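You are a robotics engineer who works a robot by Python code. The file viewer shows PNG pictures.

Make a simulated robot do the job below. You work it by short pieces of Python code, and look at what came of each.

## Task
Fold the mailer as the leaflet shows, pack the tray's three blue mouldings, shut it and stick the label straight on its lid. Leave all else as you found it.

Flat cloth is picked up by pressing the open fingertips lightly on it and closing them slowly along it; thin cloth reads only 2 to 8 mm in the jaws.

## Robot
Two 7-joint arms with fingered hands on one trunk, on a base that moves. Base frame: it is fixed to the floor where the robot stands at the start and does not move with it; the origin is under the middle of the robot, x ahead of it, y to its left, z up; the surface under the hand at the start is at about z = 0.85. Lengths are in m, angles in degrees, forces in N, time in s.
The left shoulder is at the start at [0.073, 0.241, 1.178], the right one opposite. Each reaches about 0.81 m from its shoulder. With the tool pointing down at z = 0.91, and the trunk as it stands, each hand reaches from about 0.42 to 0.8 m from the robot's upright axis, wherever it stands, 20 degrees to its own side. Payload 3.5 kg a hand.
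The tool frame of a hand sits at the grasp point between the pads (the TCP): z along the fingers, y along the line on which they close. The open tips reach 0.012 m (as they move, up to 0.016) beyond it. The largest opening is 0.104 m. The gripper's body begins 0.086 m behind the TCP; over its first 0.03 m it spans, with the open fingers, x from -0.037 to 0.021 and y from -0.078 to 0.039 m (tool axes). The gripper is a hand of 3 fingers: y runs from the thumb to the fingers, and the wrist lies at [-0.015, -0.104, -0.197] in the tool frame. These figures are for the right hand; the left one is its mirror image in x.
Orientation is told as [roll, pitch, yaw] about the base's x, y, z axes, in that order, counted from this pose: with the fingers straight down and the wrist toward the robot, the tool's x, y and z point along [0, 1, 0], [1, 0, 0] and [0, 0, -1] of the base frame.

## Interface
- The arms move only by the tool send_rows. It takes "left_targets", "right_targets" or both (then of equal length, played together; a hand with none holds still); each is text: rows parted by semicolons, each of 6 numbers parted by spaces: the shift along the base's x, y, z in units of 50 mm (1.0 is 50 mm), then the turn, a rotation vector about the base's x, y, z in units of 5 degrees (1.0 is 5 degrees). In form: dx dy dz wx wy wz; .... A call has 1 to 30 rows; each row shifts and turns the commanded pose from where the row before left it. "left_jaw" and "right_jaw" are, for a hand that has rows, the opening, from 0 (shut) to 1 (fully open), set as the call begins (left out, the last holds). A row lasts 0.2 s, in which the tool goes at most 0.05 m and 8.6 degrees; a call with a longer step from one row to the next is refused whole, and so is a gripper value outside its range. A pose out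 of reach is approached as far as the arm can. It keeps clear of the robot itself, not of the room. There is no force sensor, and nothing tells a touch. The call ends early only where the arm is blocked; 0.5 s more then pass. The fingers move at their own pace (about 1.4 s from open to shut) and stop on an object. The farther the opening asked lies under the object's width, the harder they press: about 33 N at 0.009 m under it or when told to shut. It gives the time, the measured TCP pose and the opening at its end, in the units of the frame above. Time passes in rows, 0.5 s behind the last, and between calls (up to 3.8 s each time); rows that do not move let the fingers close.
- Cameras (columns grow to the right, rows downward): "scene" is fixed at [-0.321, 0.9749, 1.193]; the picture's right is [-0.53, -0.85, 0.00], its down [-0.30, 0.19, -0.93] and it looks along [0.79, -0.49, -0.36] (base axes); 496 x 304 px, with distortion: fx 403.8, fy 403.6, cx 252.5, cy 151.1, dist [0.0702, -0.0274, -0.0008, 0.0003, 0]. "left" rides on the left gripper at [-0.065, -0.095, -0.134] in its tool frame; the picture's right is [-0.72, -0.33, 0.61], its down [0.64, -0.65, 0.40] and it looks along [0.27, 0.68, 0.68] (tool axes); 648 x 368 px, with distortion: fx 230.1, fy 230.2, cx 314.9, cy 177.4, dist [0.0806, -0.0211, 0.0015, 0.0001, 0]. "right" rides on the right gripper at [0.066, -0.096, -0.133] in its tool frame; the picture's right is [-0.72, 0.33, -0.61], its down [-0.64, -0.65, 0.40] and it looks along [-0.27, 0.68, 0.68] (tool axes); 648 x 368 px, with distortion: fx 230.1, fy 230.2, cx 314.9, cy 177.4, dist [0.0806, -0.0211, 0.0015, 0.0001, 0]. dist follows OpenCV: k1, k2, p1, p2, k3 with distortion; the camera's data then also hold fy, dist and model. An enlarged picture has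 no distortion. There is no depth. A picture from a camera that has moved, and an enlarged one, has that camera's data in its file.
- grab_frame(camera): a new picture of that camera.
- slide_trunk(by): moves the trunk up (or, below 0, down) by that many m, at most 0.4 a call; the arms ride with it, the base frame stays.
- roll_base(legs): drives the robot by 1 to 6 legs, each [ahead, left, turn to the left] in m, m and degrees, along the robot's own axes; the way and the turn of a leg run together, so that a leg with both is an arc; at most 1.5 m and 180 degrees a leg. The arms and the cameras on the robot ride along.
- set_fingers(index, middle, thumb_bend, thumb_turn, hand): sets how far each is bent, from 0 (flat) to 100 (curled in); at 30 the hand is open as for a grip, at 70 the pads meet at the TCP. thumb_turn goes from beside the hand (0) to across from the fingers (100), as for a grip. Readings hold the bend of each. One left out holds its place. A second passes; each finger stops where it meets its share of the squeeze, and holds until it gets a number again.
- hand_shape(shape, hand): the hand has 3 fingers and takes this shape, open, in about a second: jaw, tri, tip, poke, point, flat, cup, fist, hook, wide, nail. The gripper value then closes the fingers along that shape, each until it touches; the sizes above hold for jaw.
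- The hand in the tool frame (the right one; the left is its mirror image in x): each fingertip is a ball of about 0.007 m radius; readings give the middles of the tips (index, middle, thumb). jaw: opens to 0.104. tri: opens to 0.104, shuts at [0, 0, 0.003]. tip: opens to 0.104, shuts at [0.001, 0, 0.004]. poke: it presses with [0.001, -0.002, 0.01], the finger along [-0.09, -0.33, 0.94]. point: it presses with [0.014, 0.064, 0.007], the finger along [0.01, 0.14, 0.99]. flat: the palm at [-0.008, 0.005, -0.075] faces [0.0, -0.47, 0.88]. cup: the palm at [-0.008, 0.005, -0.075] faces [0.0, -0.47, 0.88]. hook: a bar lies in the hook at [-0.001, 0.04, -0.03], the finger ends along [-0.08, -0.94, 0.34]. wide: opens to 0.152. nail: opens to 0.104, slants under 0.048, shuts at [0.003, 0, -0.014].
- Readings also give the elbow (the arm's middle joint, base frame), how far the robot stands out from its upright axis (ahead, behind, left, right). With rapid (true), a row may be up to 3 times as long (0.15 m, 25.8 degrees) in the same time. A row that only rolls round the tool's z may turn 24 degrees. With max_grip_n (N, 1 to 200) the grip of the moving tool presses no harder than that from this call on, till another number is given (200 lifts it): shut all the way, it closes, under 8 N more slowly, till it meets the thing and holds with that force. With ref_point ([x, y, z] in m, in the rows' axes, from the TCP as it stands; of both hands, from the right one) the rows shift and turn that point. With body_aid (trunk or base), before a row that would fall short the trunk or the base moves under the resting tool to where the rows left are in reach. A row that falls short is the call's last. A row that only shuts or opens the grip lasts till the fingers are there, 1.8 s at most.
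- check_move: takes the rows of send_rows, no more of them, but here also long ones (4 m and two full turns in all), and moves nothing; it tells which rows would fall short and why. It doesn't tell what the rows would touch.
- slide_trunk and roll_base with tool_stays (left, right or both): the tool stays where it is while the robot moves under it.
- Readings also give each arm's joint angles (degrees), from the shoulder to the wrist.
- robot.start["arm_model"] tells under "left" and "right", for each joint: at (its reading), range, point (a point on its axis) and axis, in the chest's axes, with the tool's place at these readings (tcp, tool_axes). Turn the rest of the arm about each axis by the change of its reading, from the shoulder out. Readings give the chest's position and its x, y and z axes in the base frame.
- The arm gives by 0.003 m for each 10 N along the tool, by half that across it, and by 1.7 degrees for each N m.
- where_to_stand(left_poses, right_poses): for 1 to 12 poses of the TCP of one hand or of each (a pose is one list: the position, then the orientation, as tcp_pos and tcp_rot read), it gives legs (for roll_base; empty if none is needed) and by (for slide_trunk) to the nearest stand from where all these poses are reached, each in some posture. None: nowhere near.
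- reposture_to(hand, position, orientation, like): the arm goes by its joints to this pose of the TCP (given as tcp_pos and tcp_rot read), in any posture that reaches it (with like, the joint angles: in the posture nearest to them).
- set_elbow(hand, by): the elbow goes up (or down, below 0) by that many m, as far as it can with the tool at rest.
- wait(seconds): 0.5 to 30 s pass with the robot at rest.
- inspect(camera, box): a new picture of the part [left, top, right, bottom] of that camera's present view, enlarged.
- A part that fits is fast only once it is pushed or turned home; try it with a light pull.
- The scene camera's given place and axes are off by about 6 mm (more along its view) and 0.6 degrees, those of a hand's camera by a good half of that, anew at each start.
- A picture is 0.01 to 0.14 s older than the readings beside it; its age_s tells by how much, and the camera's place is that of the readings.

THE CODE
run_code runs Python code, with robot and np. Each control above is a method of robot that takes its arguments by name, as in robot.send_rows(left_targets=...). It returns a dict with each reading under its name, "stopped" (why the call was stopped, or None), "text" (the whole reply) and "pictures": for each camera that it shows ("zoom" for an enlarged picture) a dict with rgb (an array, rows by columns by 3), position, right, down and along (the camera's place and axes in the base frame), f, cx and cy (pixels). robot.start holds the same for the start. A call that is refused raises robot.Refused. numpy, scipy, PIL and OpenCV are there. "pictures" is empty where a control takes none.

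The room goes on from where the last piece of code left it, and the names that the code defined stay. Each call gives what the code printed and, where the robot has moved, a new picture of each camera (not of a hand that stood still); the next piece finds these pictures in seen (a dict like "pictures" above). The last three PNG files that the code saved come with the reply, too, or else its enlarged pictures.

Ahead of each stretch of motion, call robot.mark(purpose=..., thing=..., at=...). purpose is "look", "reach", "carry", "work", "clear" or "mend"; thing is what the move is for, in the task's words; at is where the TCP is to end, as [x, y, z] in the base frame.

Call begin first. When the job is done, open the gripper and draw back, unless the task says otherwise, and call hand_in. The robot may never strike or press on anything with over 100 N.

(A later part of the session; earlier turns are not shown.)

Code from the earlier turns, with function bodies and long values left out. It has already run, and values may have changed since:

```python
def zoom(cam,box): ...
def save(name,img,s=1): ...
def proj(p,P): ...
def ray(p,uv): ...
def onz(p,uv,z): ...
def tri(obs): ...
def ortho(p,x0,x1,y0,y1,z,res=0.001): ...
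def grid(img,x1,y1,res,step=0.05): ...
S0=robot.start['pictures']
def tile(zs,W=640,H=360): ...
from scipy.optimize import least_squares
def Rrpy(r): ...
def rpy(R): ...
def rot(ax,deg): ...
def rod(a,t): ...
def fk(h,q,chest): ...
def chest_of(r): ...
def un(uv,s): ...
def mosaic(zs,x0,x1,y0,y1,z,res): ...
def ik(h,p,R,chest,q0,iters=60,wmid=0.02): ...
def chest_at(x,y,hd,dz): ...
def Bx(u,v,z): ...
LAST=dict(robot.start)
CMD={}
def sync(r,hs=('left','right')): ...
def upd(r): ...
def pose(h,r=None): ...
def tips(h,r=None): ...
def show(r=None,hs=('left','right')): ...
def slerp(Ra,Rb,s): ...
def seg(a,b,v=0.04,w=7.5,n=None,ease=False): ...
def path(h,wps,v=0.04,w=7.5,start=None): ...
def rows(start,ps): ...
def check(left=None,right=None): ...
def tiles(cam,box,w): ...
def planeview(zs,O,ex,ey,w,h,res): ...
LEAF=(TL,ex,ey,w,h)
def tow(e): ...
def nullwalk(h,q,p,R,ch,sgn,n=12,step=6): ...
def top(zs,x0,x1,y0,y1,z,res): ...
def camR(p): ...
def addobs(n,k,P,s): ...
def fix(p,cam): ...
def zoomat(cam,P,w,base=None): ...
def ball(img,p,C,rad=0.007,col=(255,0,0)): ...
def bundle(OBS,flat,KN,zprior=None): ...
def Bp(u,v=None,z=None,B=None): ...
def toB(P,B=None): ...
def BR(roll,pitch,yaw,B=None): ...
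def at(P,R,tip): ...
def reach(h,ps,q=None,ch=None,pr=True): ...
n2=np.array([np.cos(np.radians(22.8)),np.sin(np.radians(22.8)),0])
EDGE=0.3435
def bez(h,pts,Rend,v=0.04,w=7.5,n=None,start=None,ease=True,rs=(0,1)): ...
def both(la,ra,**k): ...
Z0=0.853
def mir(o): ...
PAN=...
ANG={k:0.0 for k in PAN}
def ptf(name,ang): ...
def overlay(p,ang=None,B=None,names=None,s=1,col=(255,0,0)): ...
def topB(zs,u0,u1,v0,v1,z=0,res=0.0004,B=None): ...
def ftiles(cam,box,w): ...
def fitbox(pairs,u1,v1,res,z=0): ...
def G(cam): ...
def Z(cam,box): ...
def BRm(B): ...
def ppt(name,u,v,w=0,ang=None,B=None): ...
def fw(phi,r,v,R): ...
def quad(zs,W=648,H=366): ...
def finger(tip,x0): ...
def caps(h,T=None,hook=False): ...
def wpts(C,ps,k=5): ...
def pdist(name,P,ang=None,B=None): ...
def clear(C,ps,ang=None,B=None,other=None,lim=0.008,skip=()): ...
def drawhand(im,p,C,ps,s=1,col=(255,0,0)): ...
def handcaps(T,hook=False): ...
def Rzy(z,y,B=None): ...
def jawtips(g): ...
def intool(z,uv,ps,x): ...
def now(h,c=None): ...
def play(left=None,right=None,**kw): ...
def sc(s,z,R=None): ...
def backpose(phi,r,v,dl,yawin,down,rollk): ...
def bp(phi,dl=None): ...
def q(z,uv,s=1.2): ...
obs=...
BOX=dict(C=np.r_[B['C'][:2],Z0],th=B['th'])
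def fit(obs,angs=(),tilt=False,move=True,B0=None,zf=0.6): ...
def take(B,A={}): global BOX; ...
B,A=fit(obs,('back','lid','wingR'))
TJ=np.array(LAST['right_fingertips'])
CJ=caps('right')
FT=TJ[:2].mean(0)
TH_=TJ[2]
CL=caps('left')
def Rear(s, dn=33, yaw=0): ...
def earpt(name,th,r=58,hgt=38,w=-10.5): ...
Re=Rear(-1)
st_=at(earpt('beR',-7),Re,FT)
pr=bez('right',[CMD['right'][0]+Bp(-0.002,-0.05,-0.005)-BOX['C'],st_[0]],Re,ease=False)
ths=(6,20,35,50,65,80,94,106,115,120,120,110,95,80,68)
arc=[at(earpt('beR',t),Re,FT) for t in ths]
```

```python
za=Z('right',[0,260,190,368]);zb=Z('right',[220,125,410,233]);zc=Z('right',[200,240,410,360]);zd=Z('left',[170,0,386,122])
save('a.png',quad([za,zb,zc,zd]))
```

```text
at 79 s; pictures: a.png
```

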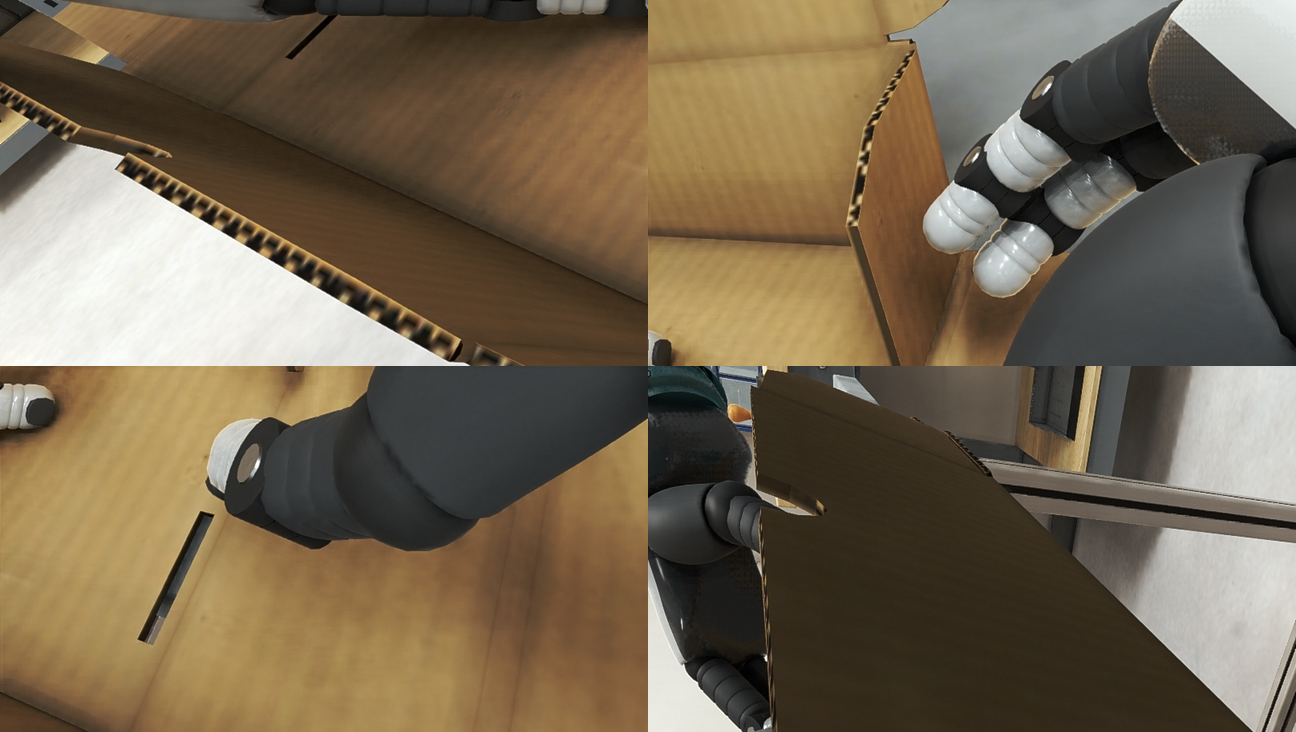

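```python
obs=[(zc,(200,145),'base',(-24.7,-110,0)),(zc,(214,148),'base',(-24.7,-114.5,0)),(zc,(138,273),'base',(-56.3,-110,0)),(zc,(152,278),'base',(-56.3,-114.5,0)),(za,(289,57),'base',(-56.3,112,0)),(za,(128,152),'front',(-148.5,-11,0)),(za,(461,340),'front',(-148.5,-115.5,0)),(za,(78,125),'front',(-148.5,11,0)),
(zb,(199,227),'beR',(131.5,-187.3,0)),(zb,(217,126),'beR',(144.5,-162,0)),(zb,(241,50),'lid',(149.5,-107.5,0)),(zb,(10,237),'base',(76.5,-100,0),(76.5,100,0)),(zb,(10,64),'lid',(149.5,-100,0),(149.5,100,0)),(za,(500,232),'base',(-76.5,-100,0),(-76.5,100,0))]
B,A=fit(obs,('back','front','beR'))
```

```text
res [0.3 0.4 0.2 0.1 1.  0.6 0.1 1.2 0.1 0.1 1.9 0.6 0.8 1.4]
C [0.1866 0.5666 0.852 ] th 21.8 pi 0.0 ro 0.0 {'back': 78.2, 'front': 78.9, 'beR': 77.8}
at 79 s; pictures: none, as the robot has not moved
```

```python
take(B,A)
def implied(name,C,ps,lo=60,hi=150,ang={}):
    P,r,nm=wpts(C,ps)
    for t in np.arange(hi,lo,-1.0):
        if (pdist(name,P,{**ang,name:t})-r).min()<0: return t
    return None
ths=(6,20,35,50,65,80,94,106,116,123,124,112,96,80,66)
def Rf(t): return Rear(-1,33,np.interp(t,[30,110],[0,-5]))
arc=[at(earpt('feR',t),Rf(t),TH_) for t in ths]
w0=at(earpt('feR',-8),Re,TH_)
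pr=path('right',[(*at(Bp(-0.045,-0.203,0.043),Re,TH_),0.035),(*at(Bp(-0.088,-0.206,0.040),Re,TH_),0.03),(*at(Bp(-0.104,-0.193,0.038),Re,TH_),0.03),w0])
for p in pr: print(clear(CJ,p,other=(CL,pose('left')),lim=0.005))
for t,p in list(zip(ths,arc))[:11:2]: print(t,clear(CJ,p,{'feR':t},other=(CL,pose('left')),lim=0.004),implied('feR',CJ,p,0),implied('beR',CJ,p))
check(right=pr+arc)
```

```text
{}
{}
{}
{}
{}
{'thumb2-feR': np.float64(2.8)}
6 {'thumb2-feR': np.float64(-2.1), 'thumb3-feR': np.float64(-0.5)} 7.0 None
35 {'thumb3-feR': np.float64(-0.3)} 35.0 None
65 {'thumb3-feR': np.float64(-0.3)} 65.0 69.0
94 {'thumb3-feR': np.float64(-0.3), 'index2-beR': np.float64(-4.3), 'index3-beR': np.float64(-7.3), 'middle3-beR': np.float64(-4.1)} 94.0 93.0
116 {'thumb3-feR': np.float64(-0.3), 'index1-beR': np.float64(-2.5), 'middle2-beR': np.float64(-9.0), 'index2-beR': np.float64(-8.1), 'middle3-beR': np.float64(-4.3)} 116.0 117.0
124 {'thumb3-feR': np.float64(-0.3), 'middle1-beR': np.float64(1.2), 'index1-beR': np.float64(-9.1), 'middle2-beR': np.float64(-9.2), 'index2-beR': np.float64(-8.8), 'middle3-beR': np.float64(3.8)} 124.0 123.0
every row is in reach
right fingertips at the last pose, as now bent (base frame): [[0.267, 0.44, 0.904], [0.27, 0.431, 0.89], [0.207, 0.414, 0.9]]
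at 79 s; pictures: scene
```

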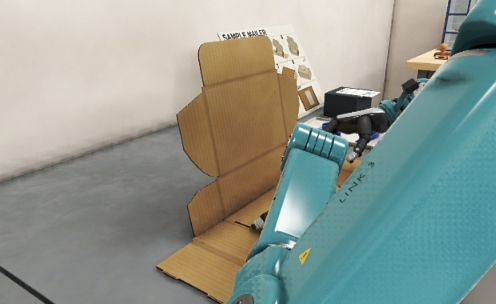

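```python
ths=(6,20,35,50,65,80,94,107,118,126,128,128,116,98,80,64)
arc=[at(earpt('feR',t),Rf(t),TH_) for t in ths]
robot.mark(purpose='work',thing='mailer right front ear',at=arc[10][0].round(3).tolist())
r=play(right=pr+arc)
ANG.update(feR=84,beR=84)
save('a.png',overlay(G('right'),s=2))
```

```text
t 84.3 stopped None
right [0.2406 0.4221 0.9029] [57.1 -0.1 19.4] err mm [1.  0.2 1.5] deg [ 0.1 -0.1 -0.2] gap 0.0508 jaw [51.0, 50.0, 50.0, 100.0]
   q [-10.1, 24.9, 3.1, 126.5, 63.8, -53.7, 28.0] tips [[0.0048, 0.0316, 0.003], [-0.0103, 0.0322, 0.0034], [-0.0003, -0.0328, 0.0031]]
at 84 s; pictures: scene, right, a.png
```

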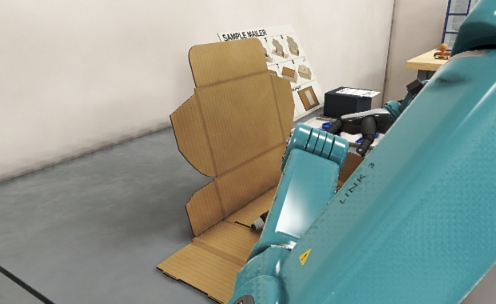

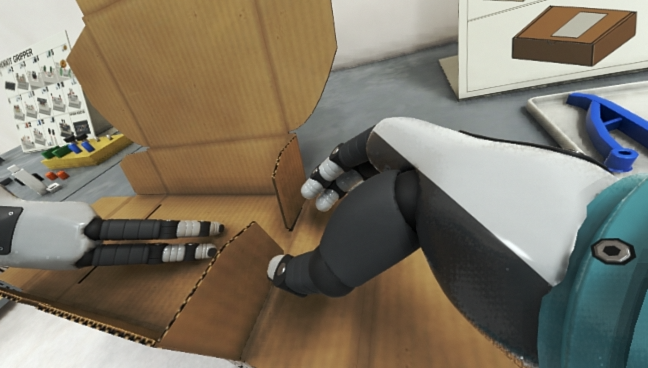

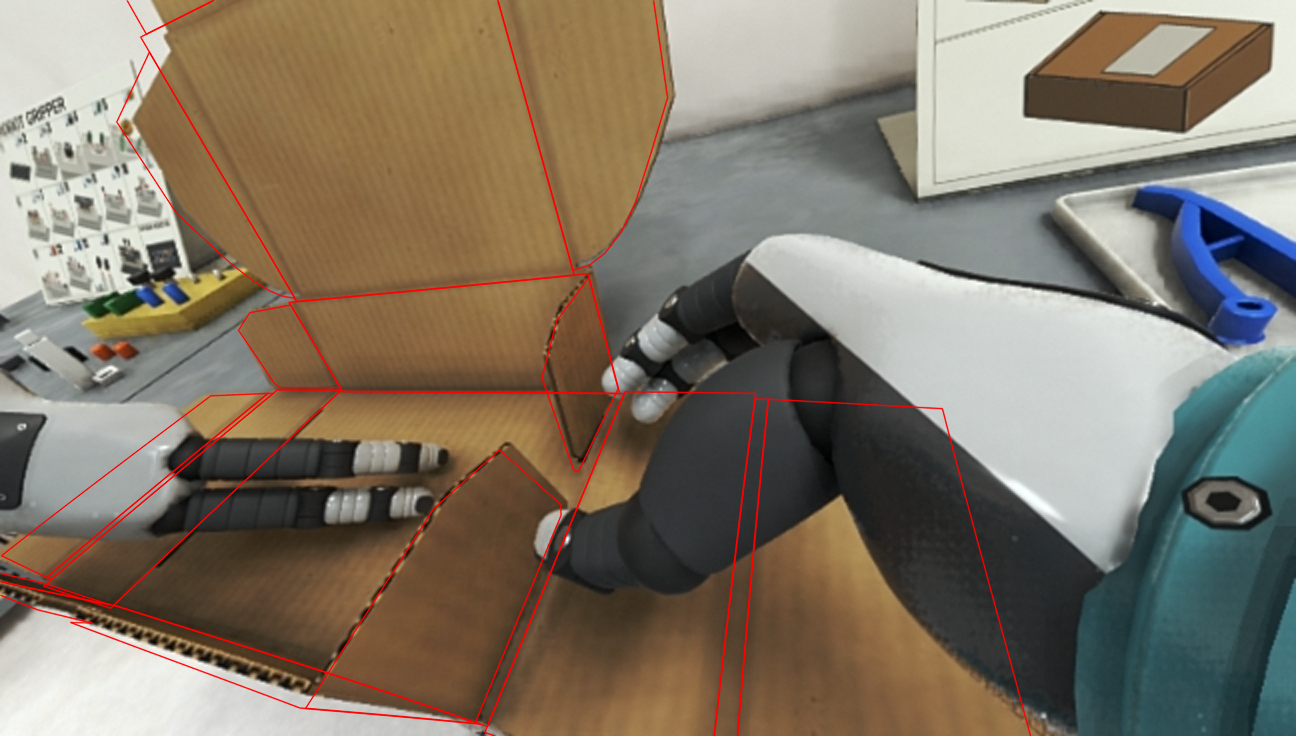

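```python
ANG.update(front=81,back=78,lid=-1.5,wingR=0)
TJ=np.array(LAST['right_fingertips']);TJL=TJ*[-1,1,1];CJL=caps('left',TJL);FTL=TJL[:2].mean(0);THL=TJL[2];CL=caps('left')
Rl=Rear(1);c=CMD['left']
e0=at(earpt('beL',-7),Rl,FTL)
n=17
pl=bez('left',[Bp(0.01,0.06,0.07),Bp(0.02,0.20,0.09),Bp(0.06,0.29,0.06),e0[0]+Bp(0,0.05,0)-BOX['C'],e0[0]],Rl,n=n,rs=(0.15,0.8))
Rh=BR(0,-1,80);ph=Bp(0.0,-0.03,0.007)
pr=bez('right',[Bp(0.01,-0.21,0.15),Bp(0,-0.06,0.20),Bp(0,-0.03,0.10),ph+[0,0,0.008]],Rh,n=n-2,rs=(0,0.7))+[(ph+[0,0,0.003],Rh),(ph,Rh)]
for i in range(n):
    cl=CL if i<3 else CJL
    print(i,toB(pl[i][0]).round(3),{**clear(cl,pl[i],other=(CJ,pr[i]),lim=0.007),**({} if i>8 else clear(CL,pl[i],other=(CJ,pr[i]),lim=0.007))},clear(CJ,pr[i],lim=0.007))
check(left=pl,right=pr)
```

```text
0 [0.006 0.054 0.011] {'index3-base': np.float64(4.8)} {}
1 [0.008 0.062 0.024] {} {}
2 [0.01  0.075 0.037] {} {}
3 [0.013 0.094 0.048] {} {}
4 [0.017 0.118 0.057] {} {}
5 [0.022 0.145 0.063] {} {}
6 [0.029 0.171 0.066] {} {}
7 [0.036 0.194 0.066] {'middle2-wingL': np.float64(3.8), 'middle3-wingL': np.float64(0.1)} {}
8 [0.043 0.213 0.063] {'index2-wingL': np.float64(4.5), 'index3-wingL': np.float64(4.7)} {}
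9 [0.051 0.224 0.059] {} {}
10 [0.057 0.227 0.054] {} {}
11 [0.062 0.224 0.049] {} {}
12 [0.065 0.216 0.044] {} {}
13 [0.068 0.205 0.041] {} {}
14 [0.069 0.193 0.039] {'index3-beL': np.float64(4.6)} {'thumb3-base': np.float64(3.5), 'index3-base': np.float64(4.4), 'middle3-base': np.float64(4.9), 'thumb3-table': np.float64(6.5)}
15 [0.069 0.182 0.038] {'index3-beL': np.float64(5.4)} {'thumb3-base': np.float64(-1.5), 'index3-base': np.float64(-0.6), 'middle3-base': np.float64(-0.1), 'thumb3-table': np.float64(1.5), 'index3-table': np.float64(2.4), 'middle3-table': np.float64(2.9)}
16 [0.07  0.173 0.038] {'index3-beL': np.float64(5.6)} {'middle2-base': np.float64(6.4), 'index2-base': np.float64(6.0), 'thumb3-base': np.float64(-4.5), 'index3-base': np.float64(-3.6), 'middle3-base': np.float64(-3.1), 'thumb3-table': np.float64(-1.5), 'index3-table': np.float64(-0.6), 'middle3-table': np.float64(-0.1)}
every row is in reach
left fingertips at the last pose, as now bent (base frame): [[0.264, 0.786, 0.904], [0.257, 0.785, 0.88], [0.131, 0.733, 0.884]]
right fingertips at the last pose, as now bent (base frame): [[0.186, 0.568, 0.856], [0.201, 0.572, 0.856], [0.204, 0.506, 0.856]]
at 84 s; pictures: scene
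```

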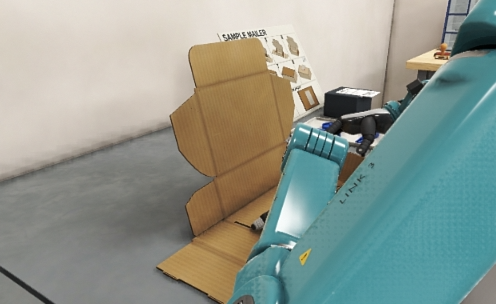

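```python
pl=bez('left',[Bp(0.005,0.07,0.06),Bp(0.0,0.23,0.075),Bp(0.055,0.31,0.05),e0[0]+Bp(0,0.05,0)-BOX['C'],e0[0]],Rl,n=n,rs=(0.15,0.8))
ph=Bp(0.0,-0.03,0.008)
pr=bez('right',[Bp(0.01,-0.21,0.15),Bp(0,-0.06,0.20),Bp(0,-0.03,0.10),ph+[0,0,0.008]],Rh,n=n-2,rs=(0,0.7))+[(ph+[0,0,0.003],Rh),(ph,Rh)]
bad=[(i,clear(CL if i<7 else CJL,pl[i],lim=0.003)) for i in range(1,n)];print([b for b in bad if b[1]])
robot.mark(purpose='reach',thing='mailer left back ear',at=e0[0].round(3).tolist())
r=play(left=pl,right=pr,left_jaw=0.48);print(toB(tips('left')),toB(tips('right')))
save('a.png',overlay(G('right'),s=2));save('b.png',overlay(G('left'),s=2))
```

```text
[]
t 90.3 stopped None
left [0.1877 0.7499 0.8892] [-57.1   0.1  21.5] err mm [ 0.6 -3.2 -1.4] deg [-0.1  0.1 -0.3] gap 0.0508 jaw [51.0, 51.0, 49.0, 100.0]
   q [30.1, 63.4, -52.9, 108.5, 91.0, -12.6, 32.2] tips [[-0.0057, 0.0317, 0.0044], [0.0107, 0.0315, 0.0045], [0.0001, -0.033, 0.003]]
right [0.1988 0.5377 0.8642] [  0.2  -0.7 101.4] err mm [ 1.  -1.1  3.2] deg [-0.3  0.1 -0.4] gap 0.0513 jaw [51.0, 51.0, 50.0, 100.0]
   q [39.3, 25.2, -48.3, 111.3, 57.4, -76.1, -21.8] tips [[0.0048, 0.0316, 0.003], [-0.0103, 0.0322, 0.0034], [0.001, -0.0336, 0.003]]
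[[0.1006 0.1629 0.0385]
 [0.1004 0.1717 0.0247]
 [0.0359 0.1675 0.0345]] [[ 0.0015  0.0006  0.0086]
 [ 0.0165 -0.0015  0.0082]
 [-0.0065 -0.0642  0.0078]]
at 90 s; pictures: scene, right, left, a.png, b.png
```

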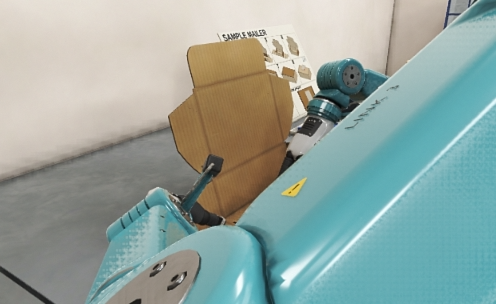

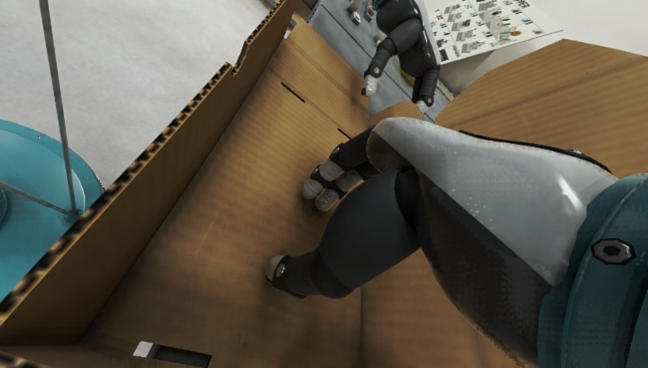

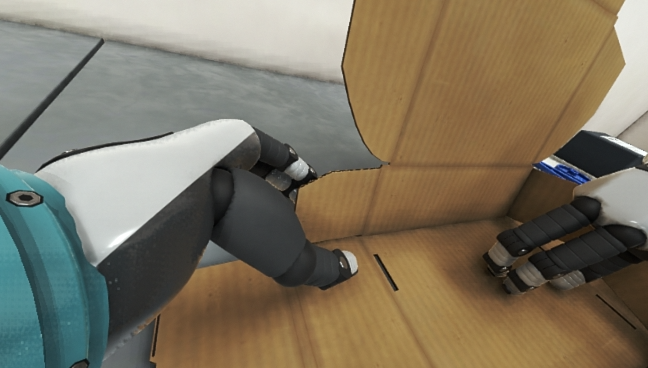

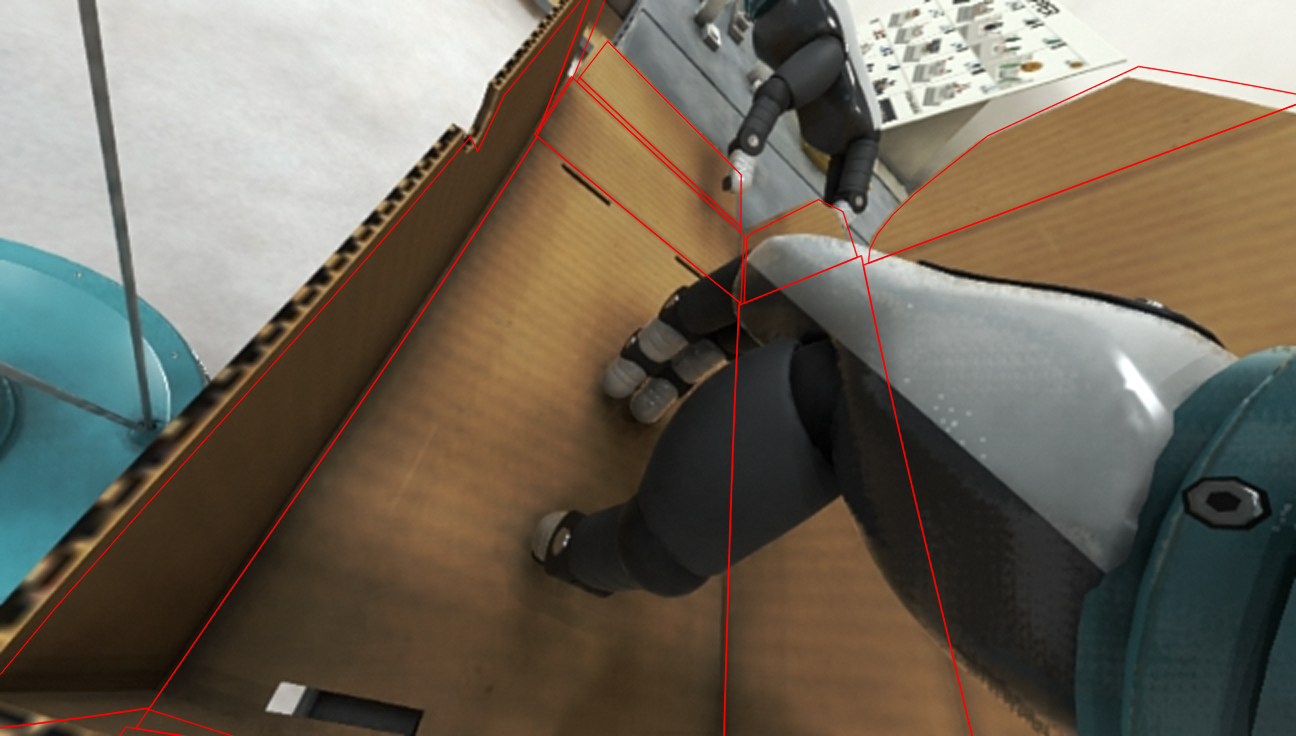

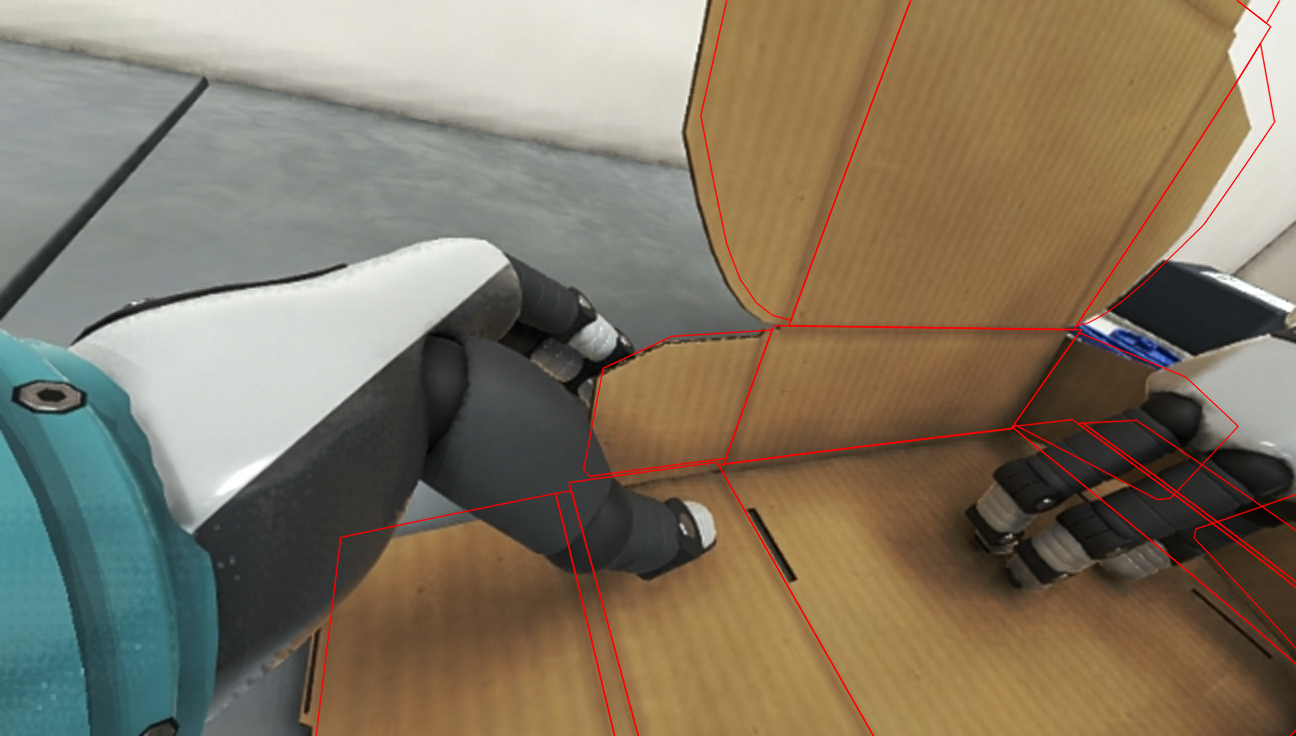

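```python
print(LAST['left_elbow'],np.linalg.norm(np.array(LAST['left_elbow'])-S0['scene']['position']))
TJL=np.array(LAST['left_fingertips']);CJL=caps('left');FTL=TJL[:2].mean(0);THL=TJL[2];CR=caps('right')
Rl=Rear(1)
a1=[at(earpt('beL',t,hgt=40),Rl,FTL) for t in (6,20,35,50,65,80,94,106,116,122,122,108,90,72)]
ANG['beL']=80
mid=path('left',[(*at(Bp(-0.045,0.203,0.043),Rl,THL),0.035),(*at(Bp(-0.088,0.207,0.040),Rl,THL),0.03),(*at(Bp(-0.104,0.194,0.038),Rl,THL),0.03),at(earpt('feL',-8),Rl,THL)],start=a1[-1])
def RfL(t): return Rear(1,33,np.interp(t,[30,110],[0,-5]))
ths=(6,20,35,50,65,80,94,107,118,126,129,129,116,98,80,64)
a2=[at(earpt('feL',t),RfL(t),THL) for t in ths]
print([clear(CJL,p,lim=0.003) for p in mid]);print(implied('beL',CJL,a1[9]),implied('beL',CJL,a2[10]),implied('feL',CJL,a2[10],0))
print(clear(CJL,a2[10],{'feL':129,'beL':129},other=(CR,pose('right')),lim=0.01))
o=reach('left',a1+mid+a2);check(left=a1+mid+a2)
```

```text
[-0.2321, 0.9357, 1.0704] 0.15643084734156498
[{}, {}, {}, {}, {}, {}]
124.0 127.0 129.0
{'thumb3-feL': np.float64(-0.3), 'middle2-beL': np.float64(9.1), 'index2-beL': np.float64(3.0), 'index3-beL': np.float64(1.7), 'middle3-beL': np.float64(7.3)}
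  left 0 [ 29.  67. -53. 112.  88. -11.  36.] err 0.0000 mg 31 elbow [-0.26  0.51  0.23]
  left 7 [  6.  56. -32. 129.  42. -25.  71.] err 0.0000 mg 14 elbow [-0.31  0.48  0.17]
  left 14 [  9.  73. -40. 124.  59.  -7.  63.] err 0.0000 mg 19 elbow [-0.3   0.52  0.25]
  left 21 [ 21.  80. -62. 128. 121.   7.   0.] err 0.0000 mg 15 elbow [-0.3   0.53  0.28]
  left 28 [  78.   63. -120.  129.  145.   32.   -9.] err 0.0000 mg 14 elbow [-0.18  0.5   0.29]
  left 35 [  72.   74. -112.  126.  130.   17.   -0.] err 0.0000 mg 17 elbow [-0.23  0.52  0.3 ]
  worst err 0.0000, least margin 12
every row is in reach
left fingertips at the last pose, as now bent (base frame): [[0.16, 0.714, 0.901], [0.156, 0.722, 0.887], [0.099, 0.691, 0.897]]
at 90 s; pictures: scene
```

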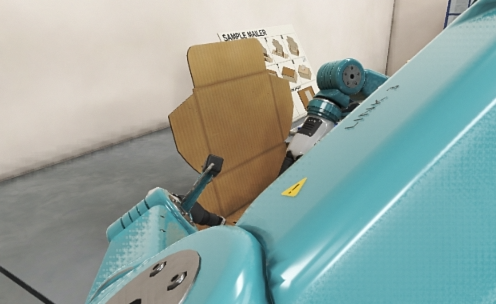

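```python
robot.mark(purpose='work',thing='mailer left ears',at=a2[10][0].round(3).tolist())
r=upd(robot.set_elbow(hand='left',by=-0.11));show(r,('left',));print(toB(r['left_elbow']))
o=reach('left',a1+mid+a2)
```

```text
t 92.0 stopped None
left [0.1872 0.7499 0.8892] [-57.    0.1  21.6] err mm [ 0.1 -3.2 -1.4] deg [-0.   0.1 -0.2] gap 0.0508 jaw [51.0, 51.0, 49.0, 100.0]
   q [5.7, 36.0, -7.8, 108.8, 75.5, -46.1, 24.4] tips [[-0.0057, 0.0317, 0.0044], [0.0107, 0.0315, 0.0045], [0.0001, -0.033, 0.003]]
[-0.3071  0.4124  0.1069]
  left 0 [  3.  37.  -6. 112.  76. -46.  26.] err 0.0000 mg 31 elbow [-0.32  0.42  0.11]
  left 7 [ -6.  32.  -9. 129.  56. -47.  40.] err 0.0000 mg 14 elbow [-0.36  0.4   0.1 ]
  left 14 [-11.  43.  -1. 124.  75. -40.  29.] err 0.0000 mg 19 elbow [-0.37  0.44  0.13]
  left 21 [-21.  42.   2. 128.  76. -38.  25.] err 0.0000 mg 15 elbow [-0.41  0.44  0.14]
  left 28 [ -6.  28. -10. 129.  47. -46.  46.] err 0.0000 mg 14 elbow [-0.36  0.38  0.09]
  left 35 [-10.  40.  -5. 126.  65. -39.  37.] err 0.0000 mg 17 elbow [-0.37  0.43  0.12]
  worst err 0.0000, least margin 12
at 92 s; pictures: scene
```

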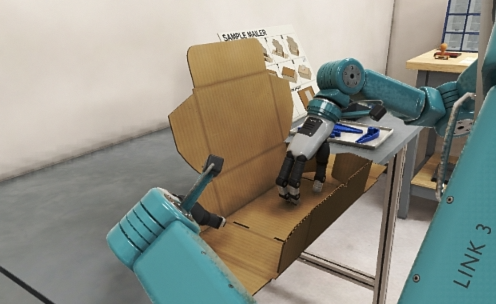

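```python
if toB(LAST['left_elbow'])[2]<0.17:
    r=play(left=a1);print(toB(r['left_elbow']))
    save('a.png',overlay(G('left'),s=2))
```

```text
t 95.9 stopped None
left [0.1347 0.7007 0.9082] [-57.2   0.1  21.6] err mm [-0.1 -2.2  0.8] deg [-0.2  0.  -0.2] gap 0.0499 jaw [51.0, 51.0, 51.0, 100.0]
   q [-7.3, 36.3, -4.4, 125.7, 65.7, -45.0, 34.6] tips [[-0.0057, 0.0317, 0.0044], [0.0107, 0.0315, 0.0045], [0.0001, -0.033, 0.003]]
[-0.3593  0.4203  0.114 ]
at 96 s; pictures: scene, left, a.png
```

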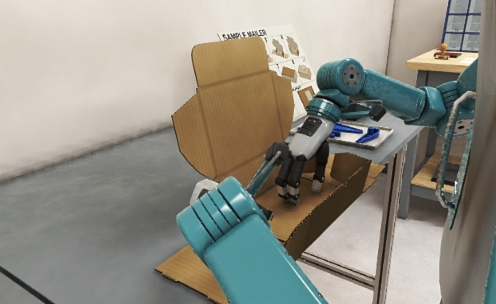

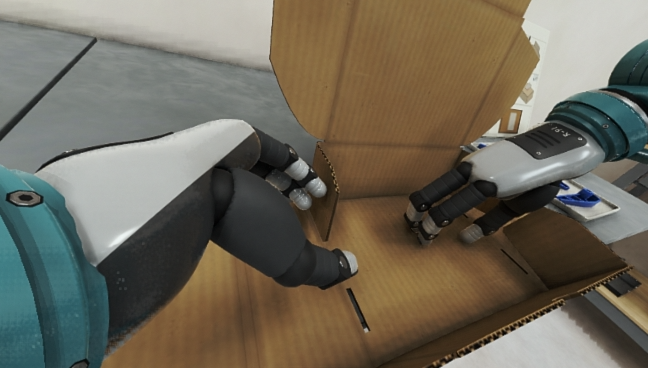

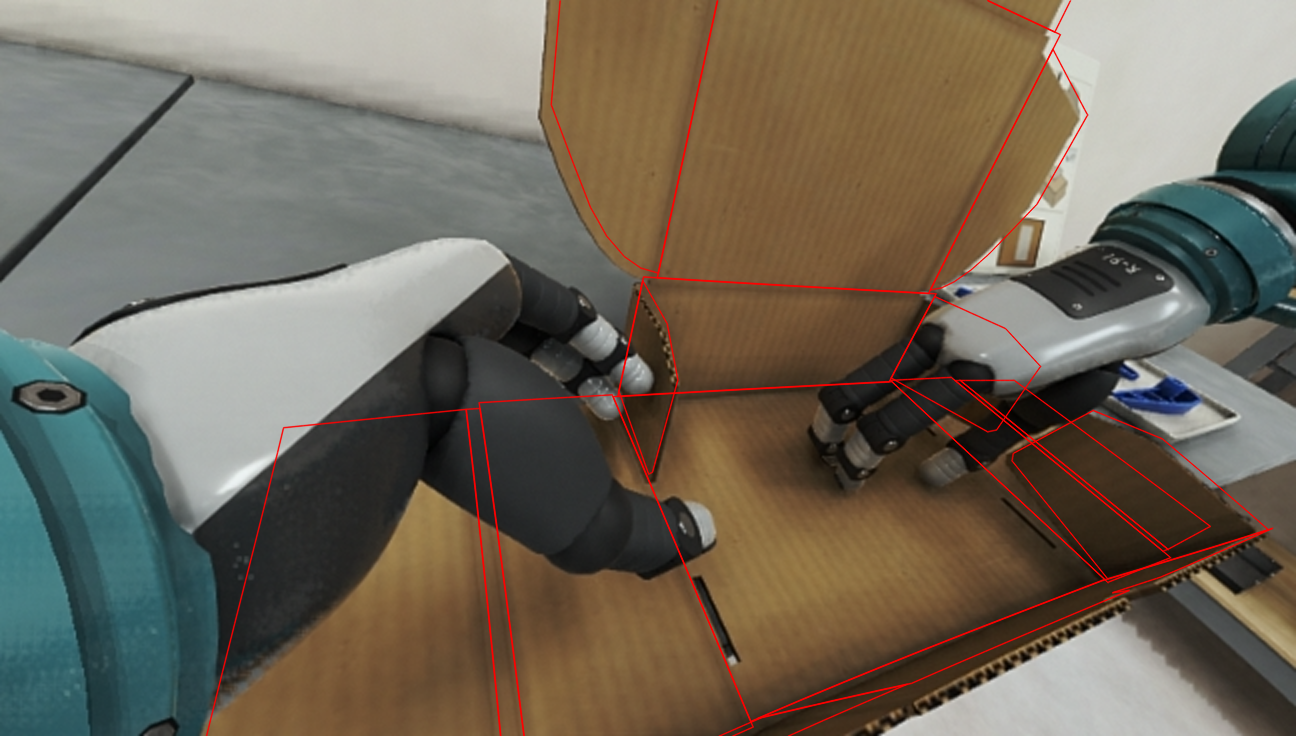

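```python
r=play(left=mid+a2);print(toB(r['left_elbow']))
ANG.update(feL=84,beL=84)
za=Z('left',[270,110,486,232]);zb=Z('left',[290,240,506,362]);zc=Z('left',[432,190,648,312]);zd=Z('right',[200,0,416,122])
save('a.png',overlay(G('left'),s=2));save('b.png',quad([za,zb,zc,zd]))
```

```text
t 100.7 stopped None
left [0.1298 0.707  0.9013] [-56.8  -0.3  23.8] err mm [ 2.7 -1.7  1.6] deg [ 0.3 -0.2 -0.1] gap 0.0497 jaw [51.0, 51.0, 51.0, 100.0]
   q [-10.3, 35.3, -2.8, 125.8, 64.6, -43.3, 33.8] tips [[-0.0064, 0.0309, 0.0043], [0.0107, 0.0315, 0.0045], [0.0001, -0.033, 0.003]]
[-0.3745  0.4112  0.1105]
at 101 s; pictures: scene, left, a.png, b.png
```

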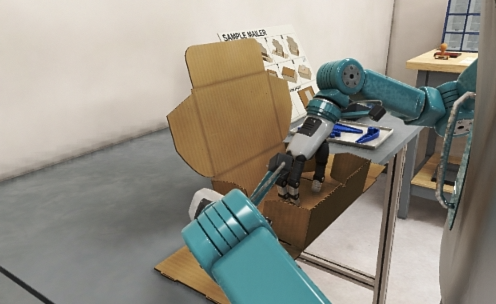

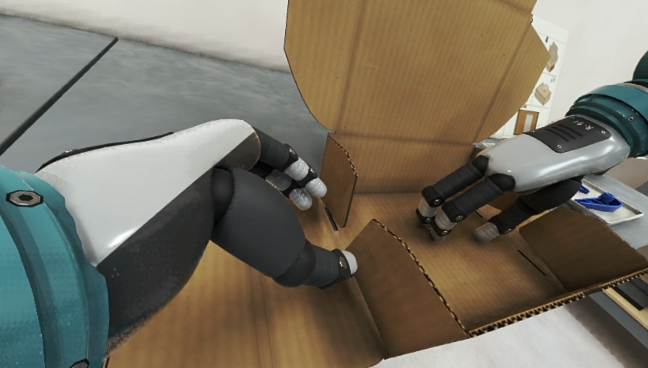

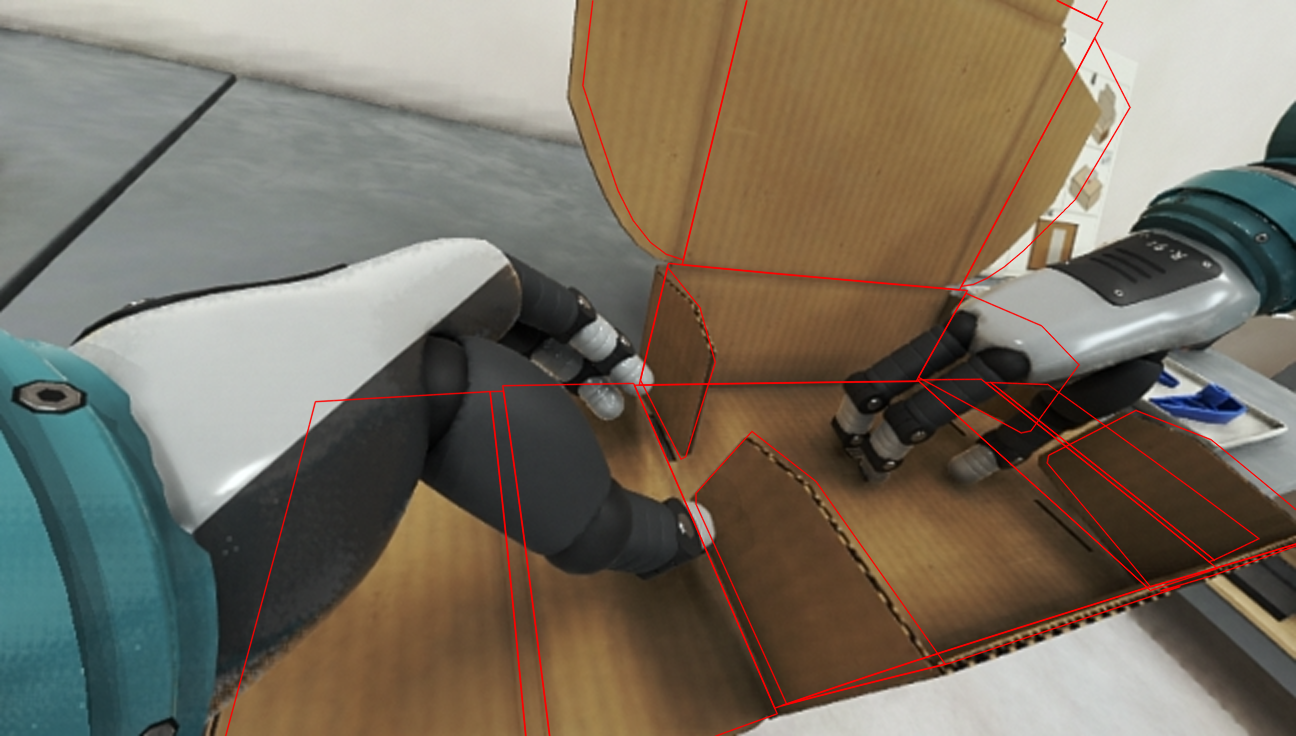

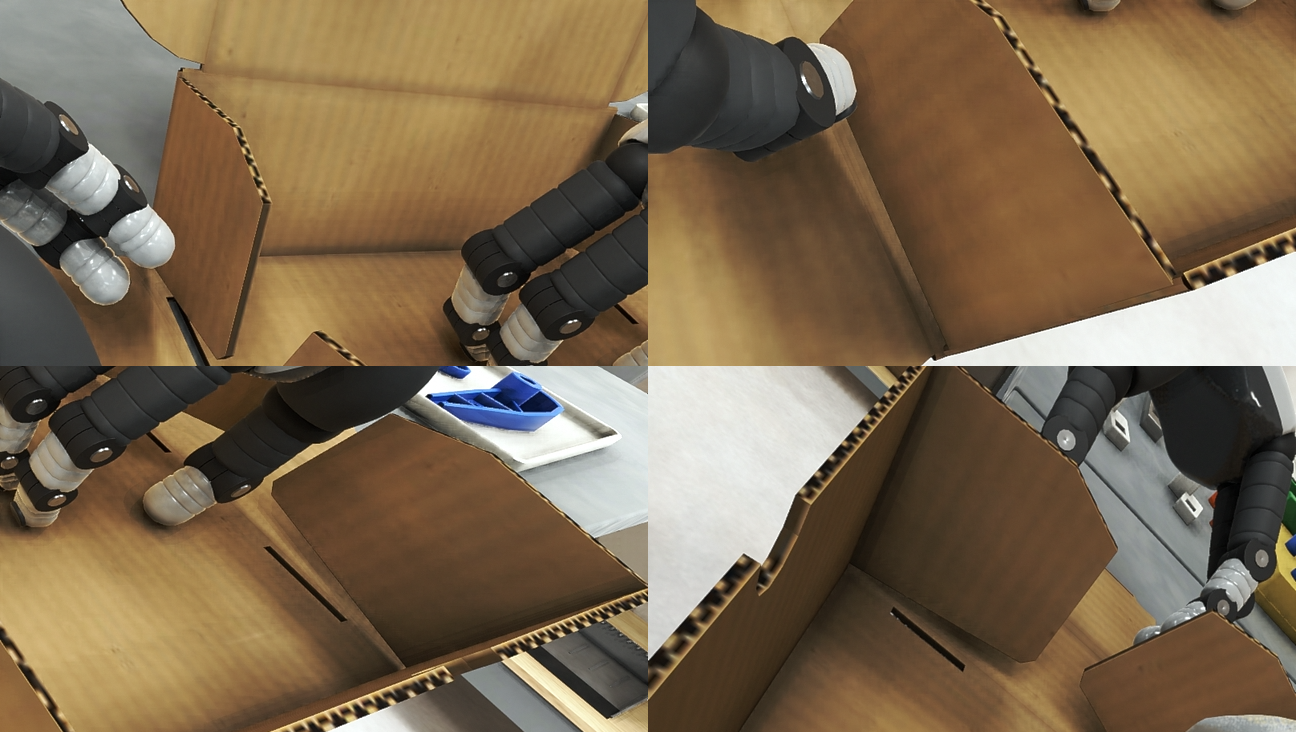

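```python
obs=[(zd,(246,243),'base',(-56.3,112.2,0)),(zd,(316,303),'base',(-24.7,112.2,0)),(zd,(470,185),'feL',(-131.3,187.3,0)),(zd,(430,96),'feL',(-144,162,0)),(zd,(110,194),'front',(-148.5,-11,0)),(zd,(158,134),'front',(-148.5,11,0)),(zd,(565,247),'beL',(131.5,187.3,0)),
(za,(170,298),'base',(56.3,112.2,0)),(za,(271,202),'beL',(131.5,187.3,0)),(za,(242,130),'beL',(144.5,162,0)),(za,(203,69),'lid',(149.5,107.5,0)),(za,(608,108),'lid',(149.5,-107.5,0)),(za,(380,253),'base',(76.5,-100,0),(76.5,100,0)),
(zc,(266,181),'base',(-24.7,-112.2,0)),(zc,(346,255),'base',(-56.3,-112.2,0)),(zc,(389,47),'feR',(-131.3,-187.3,0)),(zc,(492,89),'feR',(-144,-162,0)),(zc,(441,302),'front',(-148.5,11,0))]
g=G('left');obs+=[(g,un((568,97),2),'wingL',(216,170.7,0)),(g,un((1099,118),2),'wingR',(270,-170.7,0)),(g,un((1063,30),2),'lid',(298.7,-107.5,0))]
B,A=fit(obs,('back','front','lid','feL','beL','feR'));take(B,A)
print('overhang at the inner panels front corners',EDGE-Bp(-0.0707,0.269,0)@n2,EDGE-Bp(-0.0707,-0.269,0)@n2)
```

```text
res [0.7 0.3 0.4 0.8 0.7 0.9 0.2 0.2 0.9 1.2 0.5 0.5 0.4 0.8 1.  0.7 0.3 1.5 1.7 4.9 1.1]
C [0.185  0.5685 0.8505] th 22.3 pi 0.0 ro 0.0 {'back': 74.0, 'front': 81.9, 'lid': -0.7, 'feL': 85.4, 'beL': 87.7, 'feR': 86.0}
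overhang at the inner panels front corners 0.0209827944482614 0.02572249002696264
at 101 s; pictures: none, as the robot has not moved
```

```python
robot.mark(purpose='reach',thing='mailer left end',at=Bp(-0.07,0.27,0.0).round(3).tolist())
r=upd(robot.set_fingers(index=38,middle=38,thumb_bend=62,hand='left'));show(r,('left',))
```

```text
t 101.6 stopped None
left [0.1299 0.7068 0.9012] [-56.8  -0.3  23.8] err mm [ 2.8 -1.9  1.5] deg [ 0.3 -0.2 -0.1] gap 0.0534 fingers [38.0, 38.0, 51.0, 100.0]
   q [-10.3, 35.3, -2.8, 125.8, 64.5, -43.3, 33.9] tips [[-0.006, 0.0494, 0.0043], [0.0106, 0.0489, 0.0046], [-0.0023, -0.019, 0.0027]]
at 102 s; pictures: scene, left
```

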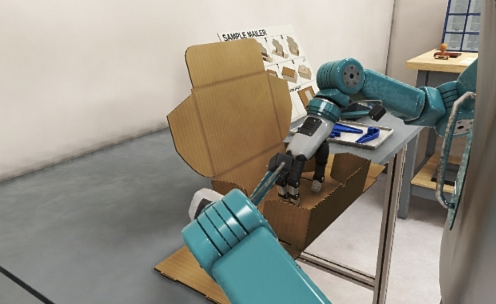

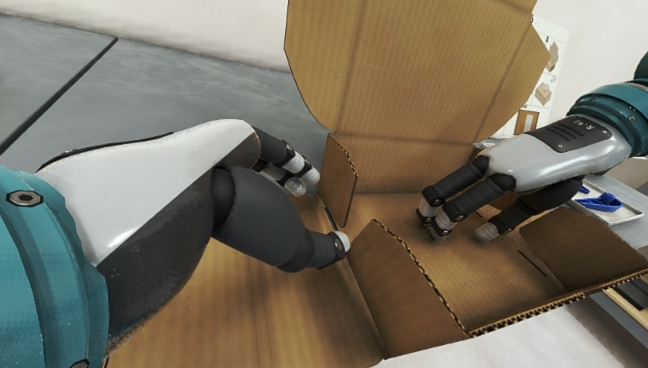

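```python
def ptf(name,ang):
    par,hp,ax,_=PAN[name]
    if par is None: return np.eye(3),np.zeros(3)
    Rp,tp=ptf(par,ang);h=np.r_[np.array(hp)/1000,-0.0015];R=rot([*ax,0],ang[name])
    return Rp@R,tp+Rp@(h-R@h)
B,A=fit(obs,('back','front','lid','feL','beL','feR'));take(B,A)
def tabled(P):
    a=EDGE-P@n2;b=P[:,2]-(Z0-0.003);return np.where((a<0)&(b<0),np.maximum(a,b),np.hypot(np.maximum(a,0),np.maximum(b,0)))
def clear(C,ps,ang=None,B=None,other=None,lim=0.008,skip=(),only=None):
    P,r,nm=wpts(C,ps);out={};nm=np.array(nm)
    def note(key,d):
        for n in sorted(set(nm[d<lim])):
            if n not in skip: out[str(n)+'-'+key]=round(float(d[nm==n].min())*1000,1)
    for name in only or PAN: note(name,pdist(name,P,ang,B)-r)
    note('table',tabled(P)-r)
    TL,ex,ey,w,h=LEAF;a=np.clip((P-TL)@ex,-0.01,w+0.01);b=np.clip((P-TL)@ey,-0.01,h)
    note('leaflet',np.linalg.norm(P-(TL+a[:,None]*ex+b[:,None]*ey),axis=1)-r-0.015)
    if other:
        P2,r2,_=wpts(*other);note('other',(np.linalg.norm(P[:,None]-P2[None],axis=2)-r2[None]).min(1)-r-0.008)
    return out
def sang(n,phi,rho): return {'out'+n:phi,'br'+n:rho/2,'in'+n:rho/2}
def sidepose(n,T,phi,rho,s,u,w,roll,pit,yaw):
    sg=1 if n=='L' else -1;ft=np.array(T)[:2].mean(0)
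    return at(ppt('in'+n,u,sg*(198.5+s),w,sang(n,phi,rho)),BR(sg*roll,pit,-sg*yaw),ft)
TS=np.array(LAST['left_fingertips']);CS=caps('left');CR=caps('right')
def lift_implied(n,C,ps):
    P,r,nm=wpts(C,ps,9)
    for phi in np.arange(95,-1,-1.0):
        rho=np.interp(phi,[0,20,35,60,90],[0,18,31,35,37]);d=pdist('in'+n,P,sang(n,phi,rho))-r
        if d.min()<0:
            i=d.argmin();R,t=ptf('in'+n,{**ANG,**sang(n,phi,rho)});return phi,nm[i],(((P[i]-BOX['C'])@BRm(BOX)-t)@R*1000).round()
for roll,pit,yaw in ((35,-35,75),(25,-45,60),(15,-55,50),(45,-25,85)):
    ps=sidepose('L',TS,0,0,52,-66,-22,roll,pit,yaw);print((roll,pit,yaw),toB(ps[0]+np.array(TS)@ps[1].T).round(3).tolist(),clear(CS,ps,lim=0.012))
    for ph,rh in ((10,9),(20,18),(35,31)): print('    ',ph,lift_implied('L',CS,sidepose('L',TS,ph,rh,52,-58,-12,roll,pit,yaw)))
    o=reach('left',path('left',[ps]),pr=False);print('   ',o[-1][0].round(),round(o[-1][1],4),toB(o[-1][3]).round(2))
```

```text
res [0.3 1.  0.6 1.4 1.3 1.6 0.2 0.3 0.6 1.1 1.2 0.6 1.1 0.7 0.2 0.9 1.  1.  1.2 4.5 1.2]
C [0.1849 0.5687 0.8514] th 22.4 pi 0.0 ro 0.0 {'back': 73.5, 'front': 81.1, 'lid': -0.3, 'feL': 86.0, 'beL': 86.7, 'feR': 85.7}
(35, -35, 75) [[-0.072, 0.246, -0.026], [-0.06, 0.255, -0.018], [-0.085, 0.303, -0.062]] {'index2-inL': 4.5, 'index3-inL': 6.4, 'middle2-inL': -7.8, 'middle3-inL': -5.0, 'middle2-table': 9.6, 'middle3-table': 3.6}
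     10 (np.float64(16.0), 'middle2', array([-74., 271.,  -8.]))
     20 (np.float64(24.0), 'middle2', array([-69., 272., -12.]))
     35 (np.float64(38.0), 'index2', array([-73., 254., -11.]))
    [ -30.   17.   26.  107.  112.  -64. -127.] 0.0 [-0.48  0.34  0.11]
(25, -45, 60) [[-0.071, 0.244, -0.024], [-0.061, 0.257, -0.02], [-0.094, 0.29, -0.07]] {'index2-inL': 2.1, 'index3-inL': 4.0, 'middle1-inL': 11.2, 'middle2-inL': -7.6, 'middle3-inL': -3.8, 'middle2-table': 9.6, 'middle3-table': 4.2}
     10 (np.float64(15.0), 'middle2', array([-72., 272., -10.]))
     20 (np.float64(23.0), 'index2', array([-74., 254.,  -9.]))
     35 (np.float64(38.0), 'index2', array([-71., 256., -10.]))
    [ -30.    9.   28.  104.  117.  -64. -123.] 0.0 [-0.48  0.31  0.11]
(15, -55, 50) [[-0.071, 0.244, -0.023], [-0.061, 0.257, -0.021], [-0.095, 0.278, -0.078]] {'index2-inL': 1.5, 'index3-inL': 3.4, 'middle1-inL': 10.5, 'middle2-inL': -6.5, 'middle3-inL': -1.8, 'middle2-table': 10.0, 'middle3-table': 4.5}
     10 (np.float64(14.0), 'index2', array([-74., 251., -11.]))
     20 (np.float64(23.0), 'index2', array([-74., 255., -10.]))
     35 (np.float64(38.0), 'index2', array([-71., 257., -11.]))
    [ -26.    4.   30.   96.  121.  -71. -122.] 0.0 [-0.47  0.28  0.09]
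(45, -25, 85) [[-0.072, 0.247, -0.027], [-0.06, 0.254, -0.017], [-0.076, 0.311, -0.053]] {'index2-inL': 7.5, 'index3-inL': 9.4, 'middle2-inL': -7.1, 'middle3-inL': -5.2, 'middle2-table': 11.4, 'middle3-table': 3.8}
     10 (np.float64(17.0), 'middle2', array([-77., 266., -10.]))
     20 (np.float64(25.0), 'middle2', array([-74., 270., -11.]))
     35 (np.float64(38.0), 'index2', array([-74., 251., -12.]))
    [ -31.   20.   26.  110.  109.  -63. -134.] 0.0 [-0.47  0.36  0.12]
at 102 s; pictures: none, as the robot has not moved
```

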